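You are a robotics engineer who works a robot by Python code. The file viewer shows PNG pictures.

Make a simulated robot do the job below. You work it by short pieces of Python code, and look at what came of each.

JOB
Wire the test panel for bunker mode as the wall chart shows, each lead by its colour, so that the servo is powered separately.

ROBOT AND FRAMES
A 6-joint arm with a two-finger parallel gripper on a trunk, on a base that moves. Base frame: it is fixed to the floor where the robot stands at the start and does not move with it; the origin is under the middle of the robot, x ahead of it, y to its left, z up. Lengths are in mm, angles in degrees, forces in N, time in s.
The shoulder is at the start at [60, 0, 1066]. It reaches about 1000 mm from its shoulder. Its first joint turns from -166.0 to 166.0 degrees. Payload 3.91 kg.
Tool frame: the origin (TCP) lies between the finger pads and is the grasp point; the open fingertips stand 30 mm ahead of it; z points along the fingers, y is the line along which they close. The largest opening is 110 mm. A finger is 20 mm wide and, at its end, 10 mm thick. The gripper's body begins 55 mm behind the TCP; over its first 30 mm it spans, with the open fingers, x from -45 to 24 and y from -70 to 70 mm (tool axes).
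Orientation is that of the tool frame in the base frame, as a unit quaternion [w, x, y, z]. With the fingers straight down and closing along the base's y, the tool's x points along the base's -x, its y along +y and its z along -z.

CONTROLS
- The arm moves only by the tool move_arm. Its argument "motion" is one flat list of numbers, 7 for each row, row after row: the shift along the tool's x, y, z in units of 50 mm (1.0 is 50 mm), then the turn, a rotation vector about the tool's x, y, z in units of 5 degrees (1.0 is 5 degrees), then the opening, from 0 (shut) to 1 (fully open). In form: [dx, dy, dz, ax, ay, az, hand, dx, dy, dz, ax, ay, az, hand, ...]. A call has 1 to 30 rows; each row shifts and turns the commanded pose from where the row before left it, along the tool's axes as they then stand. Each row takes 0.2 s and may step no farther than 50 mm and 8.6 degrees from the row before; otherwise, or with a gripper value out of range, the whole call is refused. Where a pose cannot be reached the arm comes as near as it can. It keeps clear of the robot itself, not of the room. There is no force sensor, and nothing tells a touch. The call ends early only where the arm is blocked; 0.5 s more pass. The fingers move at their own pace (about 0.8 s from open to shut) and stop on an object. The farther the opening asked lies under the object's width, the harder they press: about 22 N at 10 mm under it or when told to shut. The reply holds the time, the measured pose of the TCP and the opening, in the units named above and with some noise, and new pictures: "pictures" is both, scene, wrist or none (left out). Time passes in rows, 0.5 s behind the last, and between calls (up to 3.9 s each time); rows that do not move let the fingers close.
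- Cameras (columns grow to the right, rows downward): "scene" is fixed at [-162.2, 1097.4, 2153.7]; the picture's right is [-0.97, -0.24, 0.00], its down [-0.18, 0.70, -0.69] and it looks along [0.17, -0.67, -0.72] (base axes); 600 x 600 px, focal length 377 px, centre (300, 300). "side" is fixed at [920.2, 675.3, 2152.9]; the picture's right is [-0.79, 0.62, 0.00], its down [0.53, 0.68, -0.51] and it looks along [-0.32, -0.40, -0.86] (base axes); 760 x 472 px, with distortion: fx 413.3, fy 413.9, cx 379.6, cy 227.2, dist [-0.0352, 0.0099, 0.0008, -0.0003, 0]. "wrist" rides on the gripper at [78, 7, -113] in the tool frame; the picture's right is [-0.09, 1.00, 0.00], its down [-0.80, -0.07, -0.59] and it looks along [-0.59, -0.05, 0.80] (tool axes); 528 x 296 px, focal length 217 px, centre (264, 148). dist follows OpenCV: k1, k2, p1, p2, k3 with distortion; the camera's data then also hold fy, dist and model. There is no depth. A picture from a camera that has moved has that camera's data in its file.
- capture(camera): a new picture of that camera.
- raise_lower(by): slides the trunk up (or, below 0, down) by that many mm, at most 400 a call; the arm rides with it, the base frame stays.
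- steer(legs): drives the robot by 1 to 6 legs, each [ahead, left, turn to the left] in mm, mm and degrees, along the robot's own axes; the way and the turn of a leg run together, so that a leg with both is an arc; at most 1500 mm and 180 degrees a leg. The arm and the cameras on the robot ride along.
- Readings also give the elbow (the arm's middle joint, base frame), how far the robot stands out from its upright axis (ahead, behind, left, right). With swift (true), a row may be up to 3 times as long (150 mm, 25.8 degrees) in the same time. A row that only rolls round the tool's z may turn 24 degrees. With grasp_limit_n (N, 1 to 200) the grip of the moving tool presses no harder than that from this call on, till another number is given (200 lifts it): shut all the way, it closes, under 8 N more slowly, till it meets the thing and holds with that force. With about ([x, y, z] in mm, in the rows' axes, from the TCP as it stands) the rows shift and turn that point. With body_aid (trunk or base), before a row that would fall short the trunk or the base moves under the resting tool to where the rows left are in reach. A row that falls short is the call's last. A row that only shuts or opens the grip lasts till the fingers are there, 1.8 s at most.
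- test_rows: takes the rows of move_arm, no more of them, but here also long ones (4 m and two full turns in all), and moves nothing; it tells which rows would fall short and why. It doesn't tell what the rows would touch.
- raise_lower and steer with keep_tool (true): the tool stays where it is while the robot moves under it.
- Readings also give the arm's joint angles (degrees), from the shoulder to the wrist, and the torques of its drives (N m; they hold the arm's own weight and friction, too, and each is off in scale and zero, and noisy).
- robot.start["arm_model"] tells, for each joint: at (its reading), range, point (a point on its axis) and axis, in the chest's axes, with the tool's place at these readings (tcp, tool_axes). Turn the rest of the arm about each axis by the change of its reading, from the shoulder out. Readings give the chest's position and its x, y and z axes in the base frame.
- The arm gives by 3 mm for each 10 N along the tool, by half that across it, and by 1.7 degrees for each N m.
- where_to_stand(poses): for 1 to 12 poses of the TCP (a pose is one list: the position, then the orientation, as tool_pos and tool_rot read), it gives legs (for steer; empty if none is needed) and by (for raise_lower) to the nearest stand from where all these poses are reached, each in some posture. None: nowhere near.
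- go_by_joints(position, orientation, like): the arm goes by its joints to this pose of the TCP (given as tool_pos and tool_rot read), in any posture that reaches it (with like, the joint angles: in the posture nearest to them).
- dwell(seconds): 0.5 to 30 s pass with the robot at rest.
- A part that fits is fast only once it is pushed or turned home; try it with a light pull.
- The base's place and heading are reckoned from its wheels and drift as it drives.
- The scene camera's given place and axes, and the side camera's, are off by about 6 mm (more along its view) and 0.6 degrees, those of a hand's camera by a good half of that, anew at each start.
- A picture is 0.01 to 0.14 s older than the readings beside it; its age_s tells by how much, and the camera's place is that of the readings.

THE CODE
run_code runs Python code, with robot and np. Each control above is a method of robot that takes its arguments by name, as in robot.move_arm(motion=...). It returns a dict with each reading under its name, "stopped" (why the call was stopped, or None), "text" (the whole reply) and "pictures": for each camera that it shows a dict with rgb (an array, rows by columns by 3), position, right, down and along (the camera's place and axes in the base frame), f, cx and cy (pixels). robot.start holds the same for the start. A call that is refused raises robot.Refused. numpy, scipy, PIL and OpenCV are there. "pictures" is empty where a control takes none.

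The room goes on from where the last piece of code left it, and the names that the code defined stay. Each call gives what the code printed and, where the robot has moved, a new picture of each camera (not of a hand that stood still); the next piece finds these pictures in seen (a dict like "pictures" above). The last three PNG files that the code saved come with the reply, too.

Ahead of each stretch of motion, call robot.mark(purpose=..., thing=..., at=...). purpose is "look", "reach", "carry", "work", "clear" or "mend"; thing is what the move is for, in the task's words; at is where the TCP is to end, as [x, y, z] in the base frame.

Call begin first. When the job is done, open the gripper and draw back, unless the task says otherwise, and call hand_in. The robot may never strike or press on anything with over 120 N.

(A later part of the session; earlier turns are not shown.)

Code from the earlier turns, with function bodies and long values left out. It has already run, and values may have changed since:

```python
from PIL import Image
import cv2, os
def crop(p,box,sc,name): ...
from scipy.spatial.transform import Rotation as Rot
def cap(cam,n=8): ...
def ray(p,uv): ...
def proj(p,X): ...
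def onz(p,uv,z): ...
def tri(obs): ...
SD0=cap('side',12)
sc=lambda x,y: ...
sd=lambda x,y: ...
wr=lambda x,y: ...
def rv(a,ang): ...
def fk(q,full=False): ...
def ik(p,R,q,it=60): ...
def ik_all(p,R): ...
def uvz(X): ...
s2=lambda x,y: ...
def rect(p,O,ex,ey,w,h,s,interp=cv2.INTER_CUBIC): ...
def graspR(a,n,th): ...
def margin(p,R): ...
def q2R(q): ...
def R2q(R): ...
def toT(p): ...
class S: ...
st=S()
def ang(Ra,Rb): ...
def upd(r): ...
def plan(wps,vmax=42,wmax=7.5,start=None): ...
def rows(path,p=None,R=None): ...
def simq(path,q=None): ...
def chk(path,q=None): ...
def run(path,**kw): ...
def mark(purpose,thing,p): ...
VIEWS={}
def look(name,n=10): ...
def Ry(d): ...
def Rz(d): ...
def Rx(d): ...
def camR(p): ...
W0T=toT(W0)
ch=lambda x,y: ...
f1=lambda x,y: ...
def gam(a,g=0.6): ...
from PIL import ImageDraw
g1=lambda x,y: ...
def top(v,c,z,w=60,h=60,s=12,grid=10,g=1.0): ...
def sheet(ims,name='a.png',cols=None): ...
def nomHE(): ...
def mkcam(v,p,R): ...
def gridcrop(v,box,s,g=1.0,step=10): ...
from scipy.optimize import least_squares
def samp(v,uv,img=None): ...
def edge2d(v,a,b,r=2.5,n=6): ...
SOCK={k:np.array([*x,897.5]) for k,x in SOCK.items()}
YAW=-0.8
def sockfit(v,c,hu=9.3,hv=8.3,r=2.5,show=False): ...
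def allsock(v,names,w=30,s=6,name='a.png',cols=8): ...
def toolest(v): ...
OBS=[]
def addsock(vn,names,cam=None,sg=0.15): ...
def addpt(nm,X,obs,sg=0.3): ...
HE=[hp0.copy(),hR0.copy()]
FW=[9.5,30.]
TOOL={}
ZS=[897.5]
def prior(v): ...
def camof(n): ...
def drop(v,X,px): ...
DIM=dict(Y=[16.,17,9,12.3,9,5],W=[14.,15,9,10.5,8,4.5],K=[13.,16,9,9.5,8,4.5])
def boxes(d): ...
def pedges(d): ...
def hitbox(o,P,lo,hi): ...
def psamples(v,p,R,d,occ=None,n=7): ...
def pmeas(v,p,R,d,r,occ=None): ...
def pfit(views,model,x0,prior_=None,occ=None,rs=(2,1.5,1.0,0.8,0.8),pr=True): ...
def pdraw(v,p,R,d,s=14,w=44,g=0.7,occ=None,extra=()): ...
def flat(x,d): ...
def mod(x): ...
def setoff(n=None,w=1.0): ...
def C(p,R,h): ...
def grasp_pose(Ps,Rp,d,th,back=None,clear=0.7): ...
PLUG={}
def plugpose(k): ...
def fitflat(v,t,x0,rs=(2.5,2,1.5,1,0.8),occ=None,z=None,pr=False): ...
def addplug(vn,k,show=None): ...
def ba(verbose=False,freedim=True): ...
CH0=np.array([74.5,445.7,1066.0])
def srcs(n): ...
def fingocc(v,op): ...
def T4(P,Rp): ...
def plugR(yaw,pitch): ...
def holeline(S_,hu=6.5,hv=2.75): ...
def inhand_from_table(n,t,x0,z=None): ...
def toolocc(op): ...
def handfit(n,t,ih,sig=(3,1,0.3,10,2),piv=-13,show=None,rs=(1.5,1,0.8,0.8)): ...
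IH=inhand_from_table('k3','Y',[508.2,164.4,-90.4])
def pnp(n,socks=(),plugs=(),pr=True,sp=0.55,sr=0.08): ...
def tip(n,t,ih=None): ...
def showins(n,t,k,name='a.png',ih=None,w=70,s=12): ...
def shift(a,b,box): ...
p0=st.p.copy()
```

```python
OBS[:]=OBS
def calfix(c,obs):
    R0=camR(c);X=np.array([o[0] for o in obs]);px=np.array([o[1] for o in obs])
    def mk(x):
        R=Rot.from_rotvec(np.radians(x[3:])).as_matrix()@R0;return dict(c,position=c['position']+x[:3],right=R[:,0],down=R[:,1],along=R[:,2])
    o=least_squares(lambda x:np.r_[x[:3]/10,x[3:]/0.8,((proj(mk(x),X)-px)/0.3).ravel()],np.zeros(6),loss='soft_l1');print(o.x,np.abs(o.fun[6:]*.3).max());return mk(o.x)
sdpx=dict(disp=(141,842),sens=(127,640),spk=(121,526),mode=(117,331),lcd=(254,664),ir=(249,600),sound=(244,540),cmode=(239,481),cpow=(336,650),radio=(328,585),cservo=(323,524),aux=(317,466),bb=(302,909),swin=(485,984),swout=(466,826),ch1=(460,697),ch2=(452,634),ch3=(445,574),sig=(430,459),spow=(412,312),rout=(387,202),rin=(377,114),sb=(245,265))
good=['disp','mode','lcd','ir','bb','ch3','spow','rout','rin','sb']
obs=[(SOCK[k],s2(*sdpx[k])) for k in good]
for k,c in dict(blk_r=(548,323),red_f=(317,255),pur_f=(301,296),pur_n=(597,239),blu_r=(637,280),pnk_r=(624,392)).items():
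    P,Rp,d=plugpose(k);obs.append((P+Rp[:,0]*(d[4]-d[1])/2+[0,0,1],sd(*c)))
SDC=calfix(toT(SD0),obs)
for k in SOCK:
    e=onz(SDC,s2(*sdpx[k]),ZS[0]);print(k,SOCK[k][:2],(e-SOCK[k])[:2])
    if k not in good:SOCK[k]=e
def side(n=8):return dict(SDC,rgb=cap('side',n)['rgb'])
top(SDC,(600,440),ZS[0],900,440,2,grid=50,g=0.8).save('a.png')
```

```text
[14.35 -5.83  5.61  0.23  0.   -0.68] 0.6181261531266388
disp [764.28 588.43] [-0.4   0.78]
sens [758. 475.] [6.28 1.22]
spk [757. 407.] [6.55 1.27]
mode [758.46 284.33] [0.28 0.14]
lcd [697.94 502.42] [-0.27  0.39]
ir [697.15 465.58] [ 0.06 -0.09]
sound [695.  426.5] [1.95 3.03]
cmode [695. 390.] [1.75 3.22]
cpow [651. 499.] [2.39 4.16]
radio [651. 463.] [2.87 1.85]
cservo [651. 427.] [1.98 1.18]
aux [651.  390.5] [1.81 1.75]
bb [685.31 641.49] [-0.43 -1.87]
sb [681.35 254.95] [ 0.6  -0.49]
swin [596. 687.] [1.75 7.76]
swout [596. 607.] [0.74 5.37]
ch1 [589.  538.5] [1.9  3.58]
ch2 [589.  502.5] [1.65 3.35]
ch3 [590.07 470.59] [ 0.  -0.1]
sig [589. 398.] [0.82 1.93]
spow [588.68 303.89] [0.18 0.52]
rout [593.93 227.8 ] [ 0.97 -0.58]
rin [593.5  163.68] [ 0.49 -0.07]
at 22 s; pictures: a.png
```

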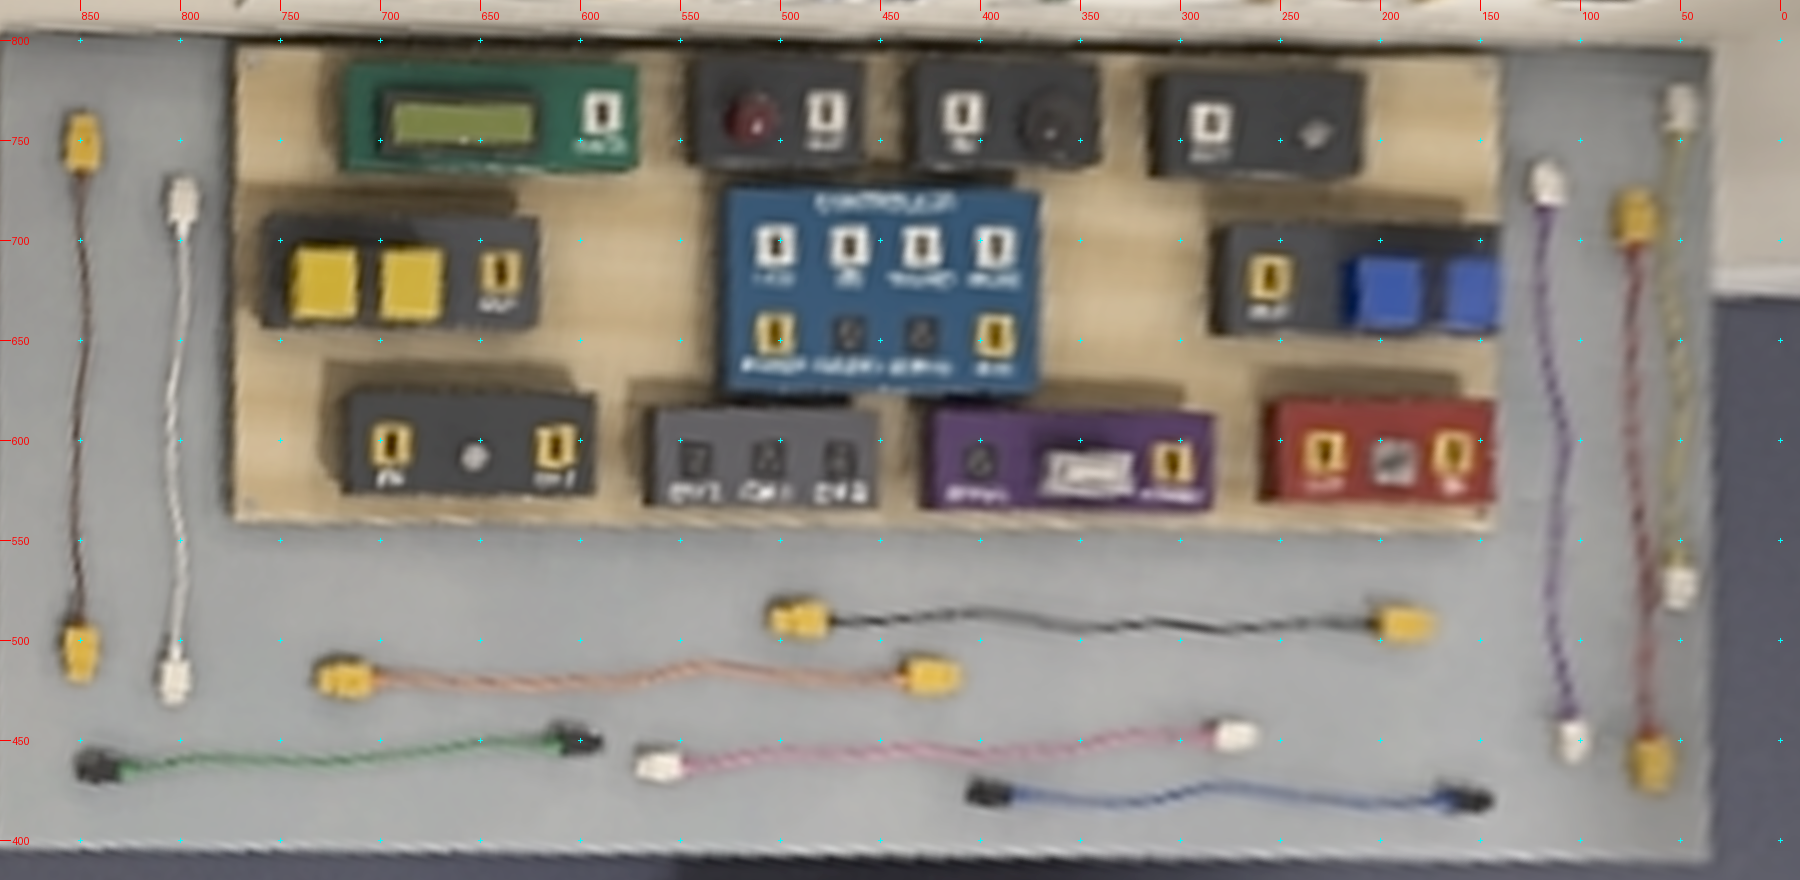

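```python
cw,co,ck,cc=camof('W1'),camof('o1'),camof('k1'),camof('chart');c4=camof('k4')
for a_,b_ in[((505,424),(135,107)),((472,522),(165,190)),((486,641),(250,277)),((404,561),(127,220))]:print('chart',tri([(cc,ch(*a_)),(cw,f1(*b_))]))
print('chart rout',tri([(cc,ch(1220,576)),(c4,(74.5,213.5)),(co,(17,59))]))
print('chart BR',tri([(cc,ch(1437,657)),(SDC,sd(208,330))]))
print('batt',tri([(co,g1(340,305)),(ck,(60-12/4,700/4))]),tri([(co,g1(455,297)),(ck,(60+95/4,703/4))]))
print('toggle',tri([(co,g1(112,387)),(cw,f1(889,378))]))
print('fins',tri([(co,g1(668,186)),(ck,(60+412/4,525/4))]))
print('horn',tri([(SDC,s2(430,372)),(cw,f1(637,668))]))
print('ybatt',tri([(SDC,s2(354,960)),(cw,f1(40,515))]))
print('led',tri([(SDC,s2(137,706)),(cw,f1(408,412))]))
print('lcd',tri([(SDC,s2(158,972)),(cw,f1(148,440))]))
S4=side();S4['rgb']=gam(S4['rgb'])
HB=dict(body=([-14,-58,-100],[30,58,-55]),motor=([-45,-18,-100],[-14,18,-55]))
def drawboxes(c,p,R,box,s):
    im=Image.fromarray(c['rgb']).crop(box);im=im.resize((im.width*s,im.height*s),Image.BICUBIC);d=ImageDraw.Draw(im)
    for (lo,hi),col in zip(HB.values(),('red','cyan','yellow','green')):
        Vx=np.array([[(lo,hi)[i][0],(lo,hi)[j][1],(lo,hi)[k][2]] for i in(0,1) for j in(0,1) for k in(0,1)]);uv=(proj(c,Vx@R.T+p)-box[:2])*s
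        for i in range(8):
            for b in(1,2,4):
                if not i&b:d.line([tuple(uv[i]),tuple(uv[i|b])],fill=col)
    return im
p,R=TOOL['k10'];l=W0T['log']
sheet([drawboxes(S4,p,R,(270,120,350,215),9),drawboxes(dict(SDC,rgb=gam(SD0['rgb'])),l['mp'],l['mR'],(290,30,370,125),9)])
```

```text
chart (array([ 812.99,  557.38, 1066.57]), [0.6144054531340427, 0.6144054531344068])
chart (array([ 809.03,  575.13, 1024.32]), [0.010563082337674286, 0.010563082338185063])
chart (array([807.06, 574.31, 968.11]), [0.27221301775514234, 0.27221301775509515])
chart (array([ 810.78,  607.81, 1007.41]), [0.15180866027558326, 0.15180866027564155])
chart rout (array([804.74, 226.43, 967.47]), [1.4530683597587104, 0.19650163416812674, 1.4914489807504383])
chart BR (array([801.46, 139.34, 917.72]), [15.48096202787502, 15.480962027874966])
batt (array([690.89, 216.84, 898.32]), [1.8736357286538028, 1.873635728653861]) (array([656.8 , 220.8 , 907.67]), [0.264821116611918, 0.264821116611914])
toggle (array([753.53, 236.43, 903.95]), [0.006680526083854615, 0.0066805260840023025])
fins (array([598.5 , 186.66, 896.93]), [0.05921026029023641, 0.05921026029009533])
horn (array([583.35, 352.75, 905.14]), [1.0325879732303227, 1.0325879732303755])
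ybatt (array([675.95, 669.55, 916.19]), [18.87927628775971, 18.879276287759783])
led (array([760.67, 517.38, 898.66]), [1.1853728607717366, 1.1853728607718996])
lcd (array([758.05, 660.14, 897.42]), [0.29226650618022676, 0.2922665061801298])
at 22 s; pictures: a.png
```

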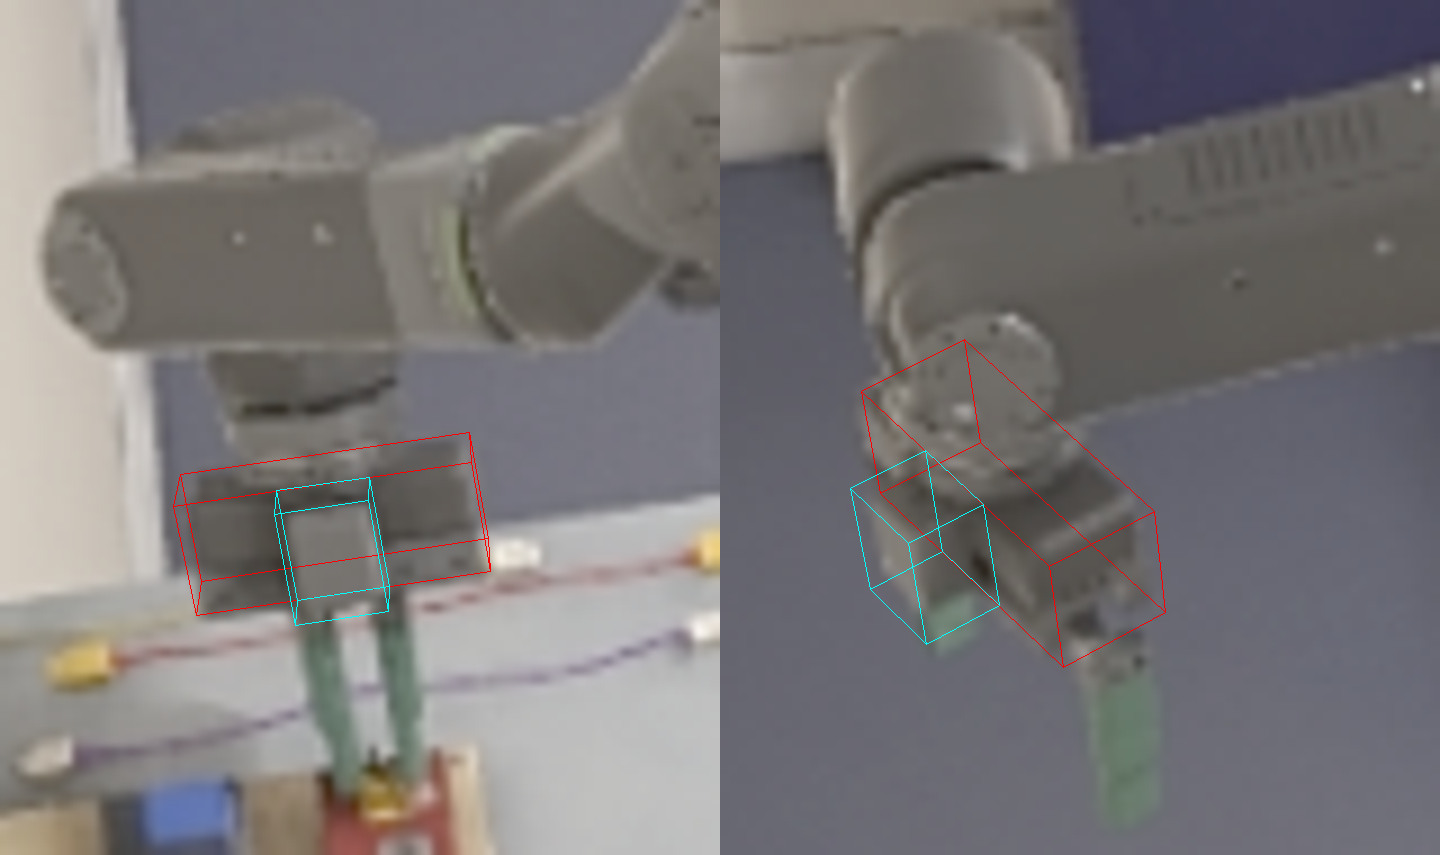

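```python
ZB=869.
def bx(u0,u1,v0,v1,z1,z0=850):return (np.array([u0,v0,z0],float),np.array([u1,v1,z1],float))
ENV=dict(table=bx(392,803,5,885,859.3,820),board=bx(554,798,132,775,ZB),disp=bx(735,789,571,716,890.5),lcdp=bx(744,778,622,702,898),sens=bx(738,790,457,542,890.5),led=bx(750,776,504,530,903),spk=bx(737,790,340,430,890.5),buz=bx(745,780,350,386,900),mode=bx(732,785,210,310,890.5),tog=bx(748,768,228,245,907),
 ctl=bx(623,727,371,525,890.5),bb=bx(657,712,620,756,890.5),bbc=bx(662,704,668,750,909),sb=bx(654,708,140,277,890.5),sbc=bx(656,702,143,223,909),sw=bx(572,624,593,716,890.5),swt=bx(588,607,643,664,907),rx=bx(566,617,450,562,890.5),srv=bx(565,616,283,423,890.5),horn=bx(574,602,326,374,906),reg=bx(569,620,141,252,890.5),fins=bx(583,604,184,207,898))
PLUGGED=['rin']
def envboxes(skip=()):
    e=dict(ENV)
    for k in PLUGGED:
        if k in skip:continue
        s_=SOCK[k];e['P'+k]=bx(s_[0]-8,s_[0]+8,s_[1]-4,s_[1]+4,908);e['B'+k]=bx(s_[0]-3.5,s_[0]+3.5,s_[1]-3.5,s_[1]+3.5,918)
    return e
def boxpts(lo,hi,st_=6):
    g=[np.linspace(lo[i],hi[i],max(2,int((hi[i]-lo[i])/st_)+1)) for i in range(3)];P=np.stack(np.meshgrid(*g,indexing='ij'),-1).reshape(-1,3)
    return P[((P==np.array(lo))|(P==np.array(hi))).any(1)]
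def cylpts(r,z0,z1):return np.array([[r*np.cos(a),r*np.sin(a),z] for a in np.linspace(0,2*np.pi,20,endpoint=False) for z in np.linspace(z0,z1,10)])
HP=dict(body=boxpts([-17,-59,-102],[27,59,-55]),motor=boxpts([-45,-18,-102],[-17,18,-55]),cam=boxpts([70,-11,-138],[100,19,-106]),wrist=cylpts(42,-250,-105))
def handpts(op):
    h=dict(HP);f=[]
    for sg in(1,-1):f+=[boxpts([-10,op/2,8],[10,op/2+10,30],5)*[1,sg,1],boxpts([-10,op/2,-55],[10,op/2+15,8],7)*[1,sg,1]]
    h['fing']=np.vstack(f);return h
def wallu(v):return 807.5+(v-450)*0.012
def armpts(q):
    pp,RR,pts,axs=fk(q,True);a=pts[3];d=axs[3];e=a+d*((pts[4]-a)@d)
    return (np.array([a+(e-a)*t for t in np.linspace(0,1,6)]+[e+d*8,pts[4],pts[4]-RR[:,2]*10])@st.cR.T)+st.cp
def clear(p,R,op,skip=(),q=None,n=4):
    out=[];E_=envboxes(skip)
    for hn,P in handpts(op).items():
        X=P@R.T+p;out.append((float((wallu(X[:,1])-X[:,0]).min()),hn,'wall'))
        for en,(lo,hi) in E_.items():
            d=np.maximum(lo-X,X-hi);sdist=np.linalg.norm(np.maximum(d,0),axis=1)+np.minimum(d.max(1),0);out.append((float(sdist.min()),hn,en))
    if q is not None:
        X=armpts(q);out.append((float((wallu(X[:,1])-X[:,0]).min()-45),'arm','wall'));out.append((float(X[:,2].min()-45-910),'arm','panel'))
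    out.sort();return [(round(a,1),b,c) for a,b,c in out[:n]]
def chkpath(path,skip=(),q=None,thr=6):
    Q=chk(path,q);bad=[]
    for i,((p,R,h),qq) in enumerate(zip(path,Q)):
        c=[x for x in clear(p+st.dp,R,max(h*110,12),skip,qq if np.isfinite(qq).all() else None) if x[0]<thr]
        if c:bad.append((i,c))
    for b in bad:print('  near',b)
    return Q
S4=side();top(S4,(540,350),863,260,160,5,grid=20,g=0.8).save('a.png')
```

```text
at 22 s; pictures: a.png
```

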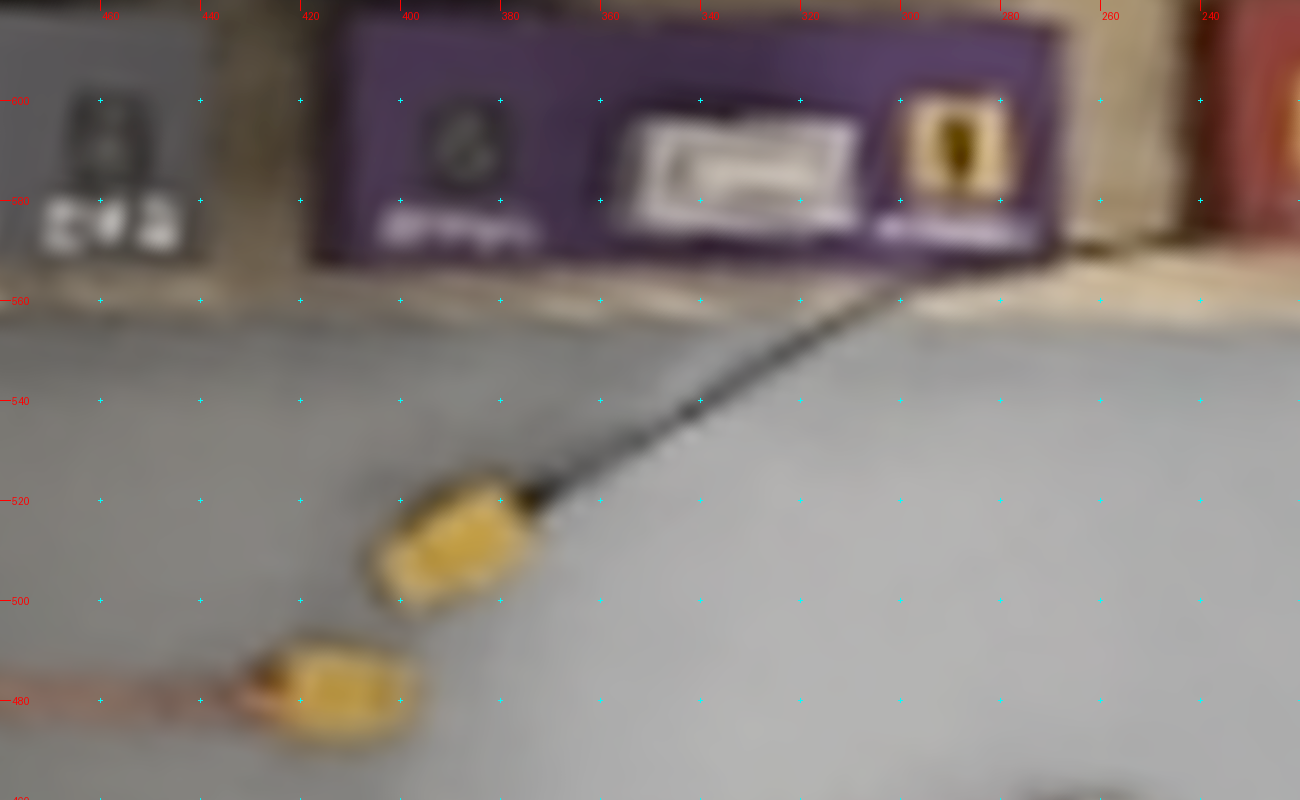

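```python
st.cp=CH0.copy();st.cR=Rz(-1.0)
_upd=upd
def upd(r):
    _upd(r);st.cp=np.r_[CH0[:2],st.cp[2]];st.cR=Rz(-1.0)
def IKs(p,R):return ik_all(st.cR.T@(p-st.cp),st.cR.T@R)
def IKn(p,R,q):return ik(st.cR.T@(p-st.cp),st.cR.T@R,q)[0]
def jway(pa,Ra,qa,pb,Rb,qb,h0,h1,lift=0,n=6,via=None):
    """waypoints: the hand turns as the joints would, along a smooth arch"""
    w=[]
    for t in np.linspace(0,1,n+1)[1:]:
        R=st.cR@fk(qa+(qb-qa)*t)[1] if t<1 else Rb
        p=pa+(pb-pa)*t+4*t*(1-t)*(np.array([0,0,lift]) if via is None else np.array(via));w.append((p,R,h0+(h1-h0)*t))
    return w
FW[:]=[10,30]
Ps=np.array([508,394,859.3+3.8]);Rp=Rz(120)
for th in(55,50,47,45,42):
    pg,Rg=grasp_pose(Ps,Rp,DIM['Y'],th,back=2*10*np.cos(np.radians(th))+0.5);s_=IKs(pg,Rg);print(th,clear(pg,Rg,26,q=s_[0]),[x.round() for x in s_])
print(st.q)
```

```text
55 [(-9.4, 'motor', 'srv'), (-3.0, 'body', 'horn'), (0.7, 'fing', 'table'), (2.9, 'fing', 'horn')] [array([18., 59., 79., 32., 89., 26.]), array([  31.,   61.,   87., -157.,  -84., -165.])]
50 [(-2.7, 'motor', 'srv'), (0.7, 'fing', 'table'), (3.3, 'body', 'horn'), (5.2, 'motor', 'horn')] [array([17., 57., 81., 31., 84., 26.]), array([  30.,   58.,   89., -158.,  -80., -165.])]
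47 [(0.7, 'fing', 'table'), (1.9, 'motor', 'srv'), (5.3, 'motor', 'horn'), (6.8, 'body', 'horn')] [array([17., 56., 83., 30., 81., 27.]), array([  30.,   57.,   91., -159.,  -77., -164.])]
45 [(0.7, 'fing', 'table'), (4.8, 'motor', 'srv'), (5.6, 'motor', 'horn'), (9.1, 'body', 'horn')] [array([16., 55., 84., 29., 80., 27.]), array([  30.,   56.,   92., -159.,  -75., -164.])]
42 [(0.7, 'fing', 'table'), (5.3, 'motor', 'horn'), (9.2, 'motor', 'srv'), (9.9, 'fing', 'board')] [array([15., 53., 85., 28., 77., 28.]), array([  29.,   54.,   93., -159.,  -72., -163.])]
[  36.2   58.4   59.9   27.6   85.1 -134.6]
at 22 s; pictures: none, as the robot has not moved
```

```python
def release(thing,op=28,back=40,dz=-1.5):
    p0=st.p+[0,0,dz];z=st.R[:,2];mark('clear',thing,p0-back*z)
    return [(p0,st.R,0.0),(p0,st.R,op/110)],(p0-back*z,st.R,op/110)
st.dp=np.array([1.0,0.3,0.5]);st.dr=np.radians([-0.1,-0.1,0.1])
pg,Rg=grasp_pose(Ps,Rp,DIM['Y'],45,back=15);cb=C(pg+[0,0,28],Rg,30);qb=IKn(cb[0],cb[1],[16,55,84,29,80,27])
pre,ret=release('black lead')
path1=pre+plan([ret],vmax=20,start=pre[-1]);chkpath(path1,skip=['rin'])
w=jway(ret[0]+[0,0,15],ret[1],st.q,cb[0]+[0,0,20],cb[1],qb,28/110,30/110,lift=55,n=8)
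path2=plan(w+[cb],start=ret,wmax=7.6);chkpath(path2)
r=run(path1);mark('reach','black lead',cb[0]);r=run(path2)
v=look('k11',16);crop(v,(100,0,460,200),4,'a.png')
```

```text
rows 5 qmin [  36.   58.   56.   27.   85. -135.] qmax [  38.   59.   60.   27.   90. -134.] end [  38.   58.   56.   27.   90. -134.] maxstep 2.0 OK
  near (0, [(1.0, 'fing', 'reg')])
  near (1, [(1.0, 'fing', 'reg')])
rows 22 qmin [  16.   45.   57.   27.   82. -128.] qmax [37. 56. 84. 29. 94. 30.] end [16. 51. 84. 29. 82. 29.] maxstep 9.0 OK
t 24.2 p [592.3  119.78 954.2 ] err [0.4 1.3 0. ] rot err [-0.06 -0.02  0.13] op 28.8 q [  37.8   57.3   56.1   26.7   90.  -133.6] tq [  0.83 -27.76  -7.45  -0.46   0.39   0.2 ] chest [  74.19  444.37 1066.6 ]  
t 29.2 p [521.75 369.49 917.3 ] err [0.18 1.03 1.53] rot err [-0.06 -0.   -0.04] op 29.9 q [16.  51.1 84.1 29.2 82.1 29. ] tq [  1.33 -23.56  -4.83  -0.38   0.56   0.21] chest [  75.54  446.1  1067.1 ]
at 29 s; pictures: scene, wrist, side, a.png
```

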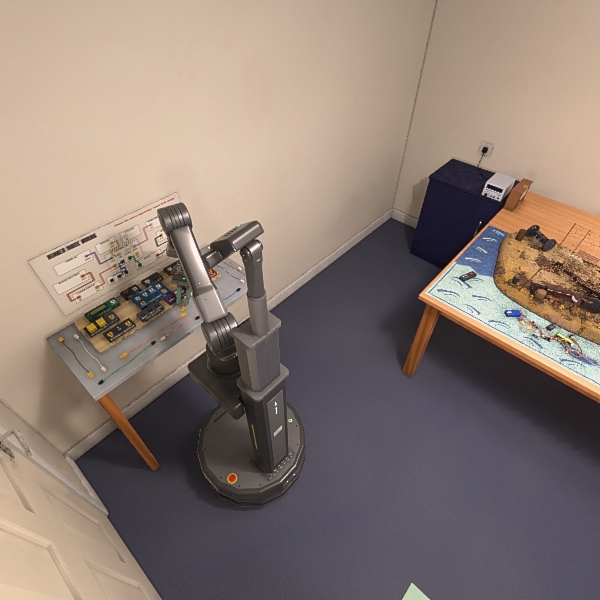

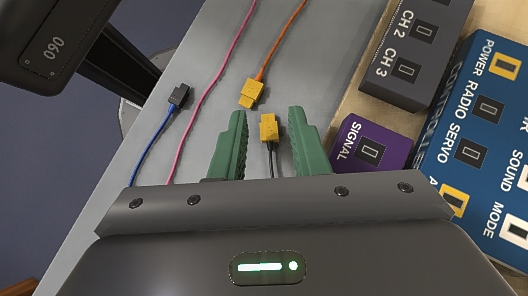

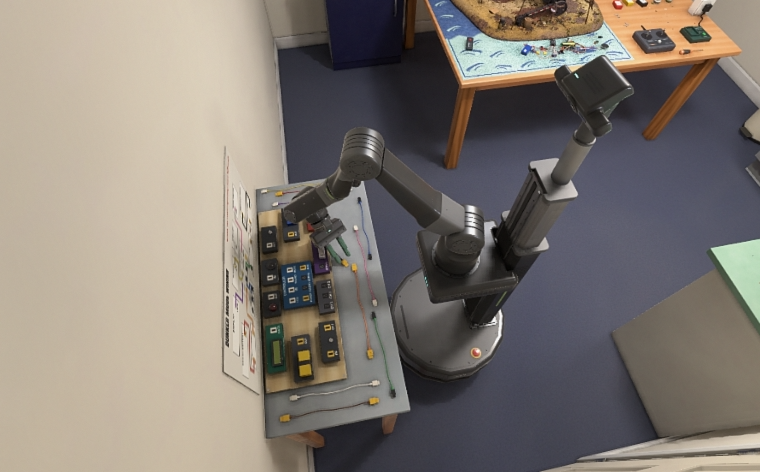

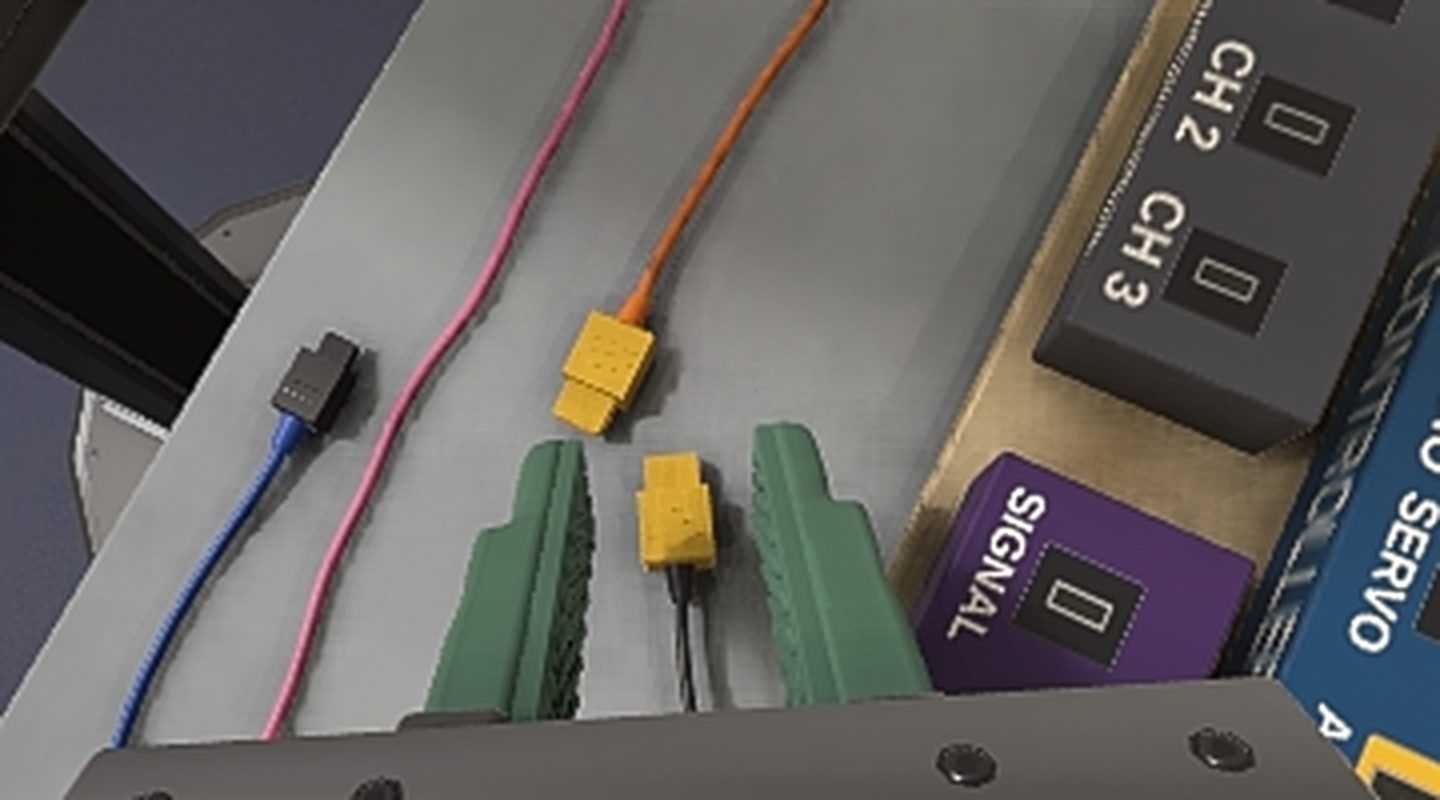

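```python
_ba=ba
def ba(verbose=False):
    FW[:]=[9.67,28.4];_ba(verbose,False);FW[:]=[10,30]
c=camof('k11');addsock('k11',['ch2','ch3','sig','cpow','radio','cservo'],c)
PLUG['blk_l']=('Y',np.array([508,394,120.]));PLUG['org_r']=('Y',np.array([*onz(c,g1(594,392),866)[:2],-90]));PLUG['blu_l']=('K',np.array([*onz(c,g1(327,360),866)[:2],90]))
ims=[]
for k in('blk_l','org_r','blu_l'):x=addplug('k11',k,ims);PLUG[k]=(PLUG[k][0],x)
addplug('W1','org_r',ims)
for n in('k5','k6','k10'):
    for k in('pur_f','pnk_r'):addplug(n,k)
ba(True);sheet(ims);allsock(camof('k11'),['ch2','ch3','sig','cpow','radio','cservo','aux'],name='b.png');srcs('k11')
```

```text
k11 ch2 [-0.31 -0.22  0.  ] [18.49 16.36] 
k11 ch3 [-0.06 -1.06  0.  ] [18.52 16.59] 
k11 sig [-0.45 -0.3   0.  ] [18.31 16.3 ] 
k11 cpow [ 0.09 -0.98  0.  ] [19.26 17.15] 
k11 radio [-0.75  0.3   0.  ] [18.47 16.36] 
k11 cservo [-0.22  0.94  0.  ] [18.46 16.35] 
k11 blk_l [508.82 393.07 120.55] 80
k11 org_r [481.62 406.67 -90.04] 120
k11 blu_l [421.71 386.94  91.  ] 82
W1 org_r [481.66 407.5  -89.57] 71
k5 pur_f [737.3   98.55   2.19] 94
k5 pnk_r [451.9  252.08 -85.4 ] 69
k6 pur_f [737.26  98.51   1.89] 87
k6 pnk_r [451.76 252.14 -86.49] 69
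k10 pur_f [737.39  98.56   2.32] 71
k10 pnk_r [451.73 252.13 -86.7 ] 70
HE [ 0.01 -2.82 -0.21 -0.14  0.11 -0.08] +- [0.14 0.16 0.38 0.05 0.06 0.06] pad [ 9.69 28.43] zs,zt [890.44 859.06] [0.34 0.35] rms 0.43
{'Y': array([15.72, 17.2 ,  7.63, 12.14,  8.64,  3.92]), 'W': array([13.19, 14.98,  7.58, 10.  ,  5.69,  3.65]), 'K': array([11.79, 16.1 ,  7.71,  8.98,  5.98,  3.37])}
W1 [ 0.16 -0.14 -0.52 -0.04 -0.02  0.01]
k1 [ 0.04 -0.68 -0.1  -0.01  0.03  0.03]
k10 [ 0.07 -0.82 -0.76 -0.01  0.04 -0.03]
k11 [ 0.06  0.14  0.38  0.02  0.   -0.01]
k2 [0.8  0.72 0.35 0.03 0.06 0.05]
k3 [-0.5   0.33  0.88 -0.04  0.07  0.13]
k4 [-0.25 -0.49 -0.08  0.    0.05 -0.02]
k5 [-0.07 -0.6  -0.81 -0.    0.08 -0.03]
k6 [ 0.25 -0.91 -1.17 -0.    0.06 -0.08]
o1 [ 0.01  0.29 -0.12  0.08 -0.02  0.02]
big []
k11 cam [ 0.74  0.51 -1.55  0.04 -0.05  0.02] read [-0.86 -0.79  0.79 -0.09  0.04 -0.  ] 
    fk [-0.52  0.48  0.95 -0.12 -0.11  0.11] cmd [-1.04 -1.81 -0.74 -0.03  0.05  0.04]
at 29 s; pictures: a.png, b.png
```

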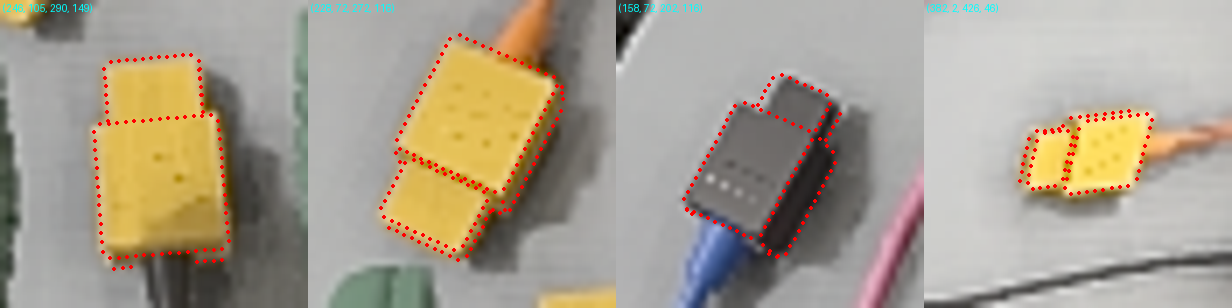

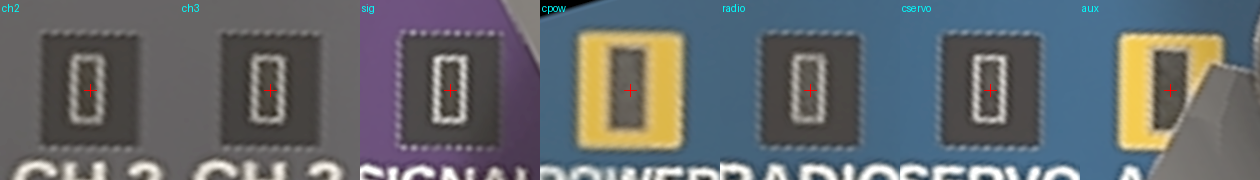

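```python
def pick(thing,Ps,Rp,t,th,back,name,op=None,clear_=1.0,z=None,skip=()):
    global IH
    d=DIM[t];op=op or d[0]+9
    pg,Rg=grasp_pose(Ps,Rp,d,th,back=back,clear=clear_);c=C(pg,Rg,op);n=Rp[:,2]
    hi=(c[0]+9*n,c[1],c[2]);path=plan([hi,c],vmax=12,wmax=4)+[c,(c[0],c[1],0.0)];print('grasp clearance',clear(pg,Rg,op,skip));chk(path)
    mark('reach',thing,pg);run(path);look(name,16);p,R=prior(VIEWS[name]);print('true-target',p-pg)
    return pg,Rg
setoff('k11');st.dp=np.array([0.9,1.4,0.8])
Ps,Rp,d=plugpose('blk_l');pg,Rg=pick('black lead',Ps,Rp,'Y',45,15.2,'k12')
p,R=pnp('k12',['ch3','sig','radio','cservo'],['org_r','blu_l']);print('corner',p+R@[-10,0,30],p-pg);srcs('k12')
IH=inhand_from_table('k12','Y',PLUG['blk_l'][1]);print(IH[0],Rot.from_matrix(IH[1]).as_euler('yxz',degrees=True))
def lead_clear(ih):return -((np.array([10,0,30])-ih[0])@ih[1][:,0])
print('finger over shoulder',lead_clear(IH))
ims=[];handfit('k12','Y',IH,show=ims);sheet(ims)
```

```text
offset [1.04 1.81 0.74] [ 0.03 -0.05 -0.04]
grasp clearance [(0.8, 'fing', 'table'), (4.0, 'motor', 'horn'), (4.9, 'motor', 'srv'), (8.5, 'fing', 'srv')]
rows 5 qmin [16. 53. 83. 29. 80. 27.] qmax [16. 55. 84. 29. 81. 28.] end [16. 55. 83. 29. 80. 27.] maxstep 2.0 OK
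t 30.9 p [523.31 367.6  888.2 ] err [0.49 0.93 0.66] rot err [-0.15 -0.1   0.41] op 14.7 q [16.  54.6 83.3 28.7 79.9 27.1] tq [  1.24 -23.23  -3.42  -0.4    0.38   0.19] chest [  75.58  446.01 1067.1 ]  
true-target [ 0.42 -0.7  -0.52]
code16:32: RuntimeWarning: invalid value encountered in scalar divide
  pos.append(sg*h+(g2@s)/g2.sum())
Traceback (most recent call last):
  File "code44", line 11, in <module>
    p,R=pnp('k12',['ch3','sig','radio','cservo'],['org_r','blu_l']);print('corner',p+R@[-10,0,30],p-pg);srcs('k12')
        ~~~^^^^^^^^^^^^^^^^^^^^^^^^^^^^^^^^^^^^^^^^^^^^^^^^^^^^^^^^
  File "code32", line 16, in pnp
    o=least_squares(res,np.zeros(6),loss='soft_l1');x=o.x;TOOL[n]=(p0+x[:3],Rot.from_rotvec(np.radians(x[3:])).as_matrix()@R0)
ValueError: Residuals are not finite in the initial point.
at 31 s; pictures: scene, wrist, side
```

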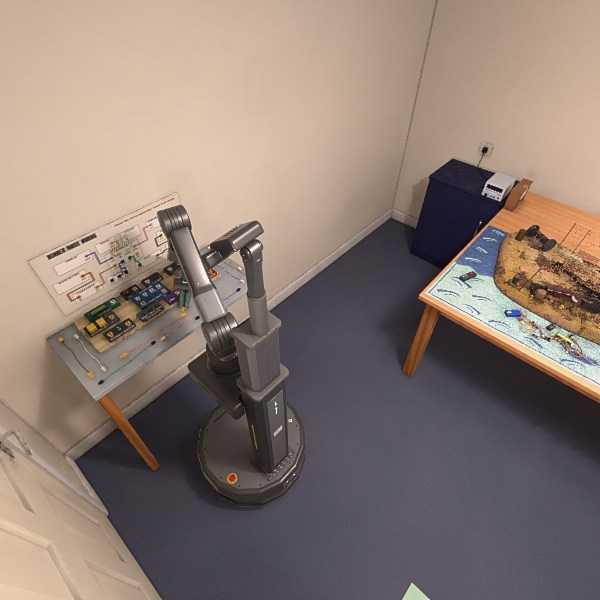

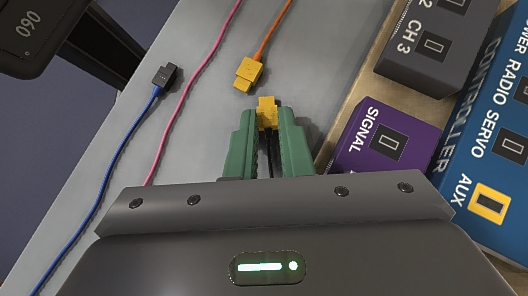

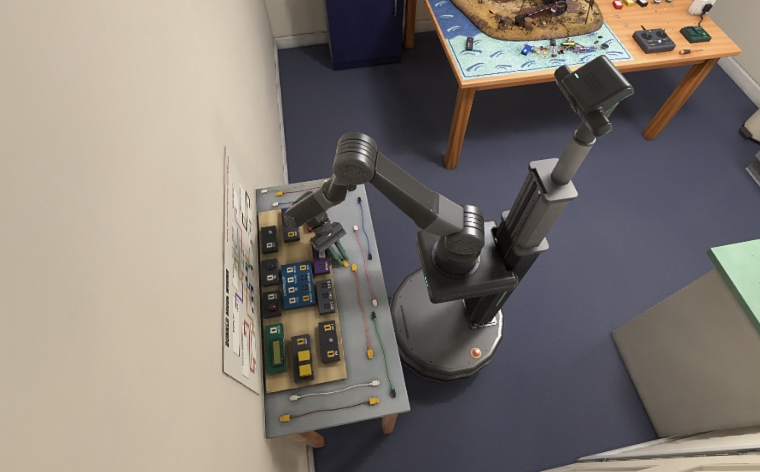

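```python
def handmask(op):
    m=Image.new('L',(528,296),0);d=ImageDraw.Draw(m);d.polygon([(50,296),(85,225),(112,180),(425,165),(460,210),(528,296)],fill=1);c=mkcam(VIEWS['k1'],*HE)
    for sg in(1,-1):
        for y1,z0,z1 in((11,8,31),(17,-55,9)):
            Vx=np.array([[x,sg*(op/2+y),z] for x in(-10.5,10.5) for y in(-0.5,y1) for z in(z0,z1)]);h=cv2.convexHull(proj(c,Vx).astype(np.float32))[:,0];d.polygon([tuple(x) for x in h],fill=1)
    if op<17:d.polygon([(250,90),(286,90),(290,180),(250,180)],fill=1)
    return np.array(m)>0
def visible(c,X,mask,mg=2):
    if (((np.atleast_2d(X)-c['position'])@c['along'])<20).any():return False
    uv=proj(c,X)
    if (uv<mg).any() or (uv[:,0]>528-mg).any() or (uv[:,1]>296-mg).any():return False
    return not mask[uv[:,1].astype(int),uv[:,0].astype(int)].any()
def vissocks(n,tol=0.8):
    c=camof(n);m=handmask(VIEWS[n]['log']['op']);out={}
    for k,S_ in SOCK.items():
        if k in PLUGGED:continue
        X=np.array([S_+[a*11,b*10,0] for a in(-1,0,1) for b in(-1,0,1)])
        d=c['position']-S_
        if not visible(c,X,m) or d[2]/np.linalg.norm(d)<0.28:continue
        with np.errstate(all='ignore'):cc,sz=sockfit(c,S_,r=3)
        if abs(sz[0]-18.7)<tol and abs(sz[1]-16.6)<tol*1.3 and np.linalg.norm(cc-S_)<5:out[k]=(cc,proj(c,cc)[0])
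    return out
REST=['red_f','pur_f','pur_n','blu_r','pnk_r','org_r','blu_l']
def visplugs(n):
    c=camof(n);m=handmask(VIEWS[n]['log']['op']);out=[]
    for k in REST:
        P,Rp,d=plugpose(k);X=np.array([[a,b,z] for a in(-d[1],d[4]) for b in(-d[0]/2,d[0]/2) for z in(-4,4)])@Rp.T+P
        if visible(c,X,m) and np.linalg.norm(P-c['position'])<330:out.append(k)
    return out
KNOWN=set(o[1] for o in OBS if o[1] in SOCK)
def reg(n,excl=(),plugs=None,pr=True):
    TOOL[n]=prior(VIEWS[n]);s_=[k for k in vissocks(n) if k in KNOWN and k not in excl];g=[k for k in (visplugs(n) if plugs is None else plugs) if k not in excl]
    if pr:print('reg',s_,g)
    return pnp(n,s_,g,pr)
def learn(n,excl=(),plugs=True):
    """add a view's sockets and resting plugs to the joint fit"""
    for k,(cc,px) in vissocks(n).items():
        if k in excl:continue
        OBS[:]=[o for o in OBS if not(o[0]==n and o[1]==k)];OBS.append((n,k,px,0.18));KNOWN.add(k);print(' learn',k,(cc-SOCK[k])[:2],end=';')
    if plugs:
        for k in visplugs(n):
            if k not in excl:addplug(n,k)
p,R=reg('k12');print('corner',p+R@[-10,0,30],p-pg);srcs('k12')
IH=inhand_from_table('k12','Y',PLUG['blk_l'][1]);print(IH[0],Rot.from_matrix(IH[1]).as_euler('yxz',degrees=True))
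def lead_clear(ih):return -((np.array([10,0,30])-ih[0])@ih[1][:,0])
print('finger over shoulder',lead_clear(IH))
ims=[];handfit('k12','Y',IH,show=ims);sheet(ims)
```

```text
reg ['ch3', 'sig'] ['org_r', 'blu_l']
  ch3 [ 0. -0.  0.] [18.56 16.63]
  sig [-0.    0.11  0.  ] [18.38 16.37]
pnp k12 [-0.02  0.37  0.68  0.03  0.05 -0.07]
corner [516.89 379.83 860.18] [ 0.4  -0.33  0.15]
k12 cam [ 0.84 -0.6  -1.06  0.   -0.09  0.06] read [-0.81 -0.14 -0.29 -0.06 -0.01  0.09] 
    fk [-0.46 -0.01  0.88 -0.04 -0.11  0.05] cmd [-1.3  -1.07 -0.95  0.08  0.09 -0.32]
fit [507.84 394.65 119.58] +- [0.06 0.07 0.38] n [77] rms 0.79
[ 4.2  -0.15 40.34] [-135.12    0.94 -179.08]
finger over shoulder 3.184608544116269
fit [ 0.32  0.05  0.04  4.19 -0.05] +- [0.12 0.08 0.29 0.85 0.33] n [81] rms 0.65
at 31 s; pictures: a.png
```

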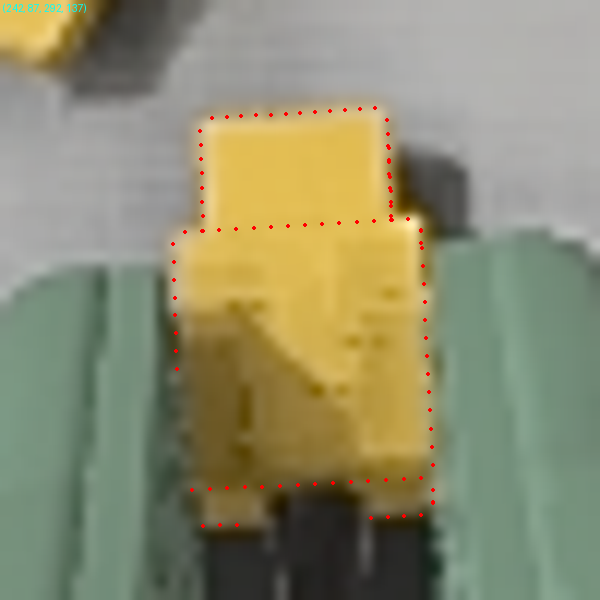

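```python
def Rin(side_):  # plug pointing down; its upper face n toward +v (1) or -v (-1)
    return plugR(90*side_+YAW,90)
def carry(thing,wp,k,t,Rf,name,hov=6,skip=(),go=True,vmax=28,wmax=7.3,thr=6):
    S_=SOCK[k];L=DIM[t][4]
    w=[C(*T4(P,R_),0) for P,R_ in wp]+[C(*T4(S_+[0,0,L+hov+10],Rf),0)]
    path=plan(w,vmax=vmax,wmax=wmax)+[C(*T4(S_+[0,0,L+hov+4],Rf),0),C(*T4(S_+[0,0,L+hov],Rf),0)]
    chkpath(path,skip,thr=thr);tr=robot.test_rows(motion=rows(path[:30]))['text'];print(tr)
    if go and tr.startswith('every'):
        mark('carry',thing,path[-1][0]);run(path);look(name,16);reg(name);print('tip',tip(name,t)-S_);srcs(name);showins(name,t,k)
    return path
st.dp=np.array([1.0,0.8,0.5]);st.dr=np.radians([-0.1,-0.1,0.1])
P0=plugpose('blk_l')[0]
wp=[(P0+[0,0,22],plugR(120,5)),((545,365,925),plugR(112,25)),((625,305,945),plugR(98,62))]
path=carry('black lead',wp,'sb','Y',Rin(1),'k13')
```

```text
rows 16 qmin [ -3.  37.  85. -55.  50.  29.] qmax [ 15.  55.  92.  27.  78. 130.] end [ -3.  55.  86. -55.  59. 130.] maxstep 11.0 OK
every row is in reach
t 34.4 p [683.34 282.49 937.  ] err [1.84 2.79 0.99] rot err [-0.27 -0.17  0.27] op 14.7 q [ -3.   54.2  86.2 -55.6  59.3 130.5] tq [  1.21 -25.82  -5.52  -0.96   0.37   0.14] chest [  74.42  446.07 1065.4 ]  
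reg [] []
pnp k13 [0. 0. 0. 0. 0. 0.]
tip [1.24 1.46 6.63]
k13 cam [ 0.3  -0.44  0.09  0.06  0.02  0.  ] read [-0.3   0.44 -0.09 -0.06 -0.02 -0.  ] 
    fk [-1.85 -0.    2.54 -0.13 -0.02 -0.02] cmd [-2.14 -2.35 -1.08  0.21  0.14 -0.27]
at 34 s; pictures: scene, wrist, side, a.png
```

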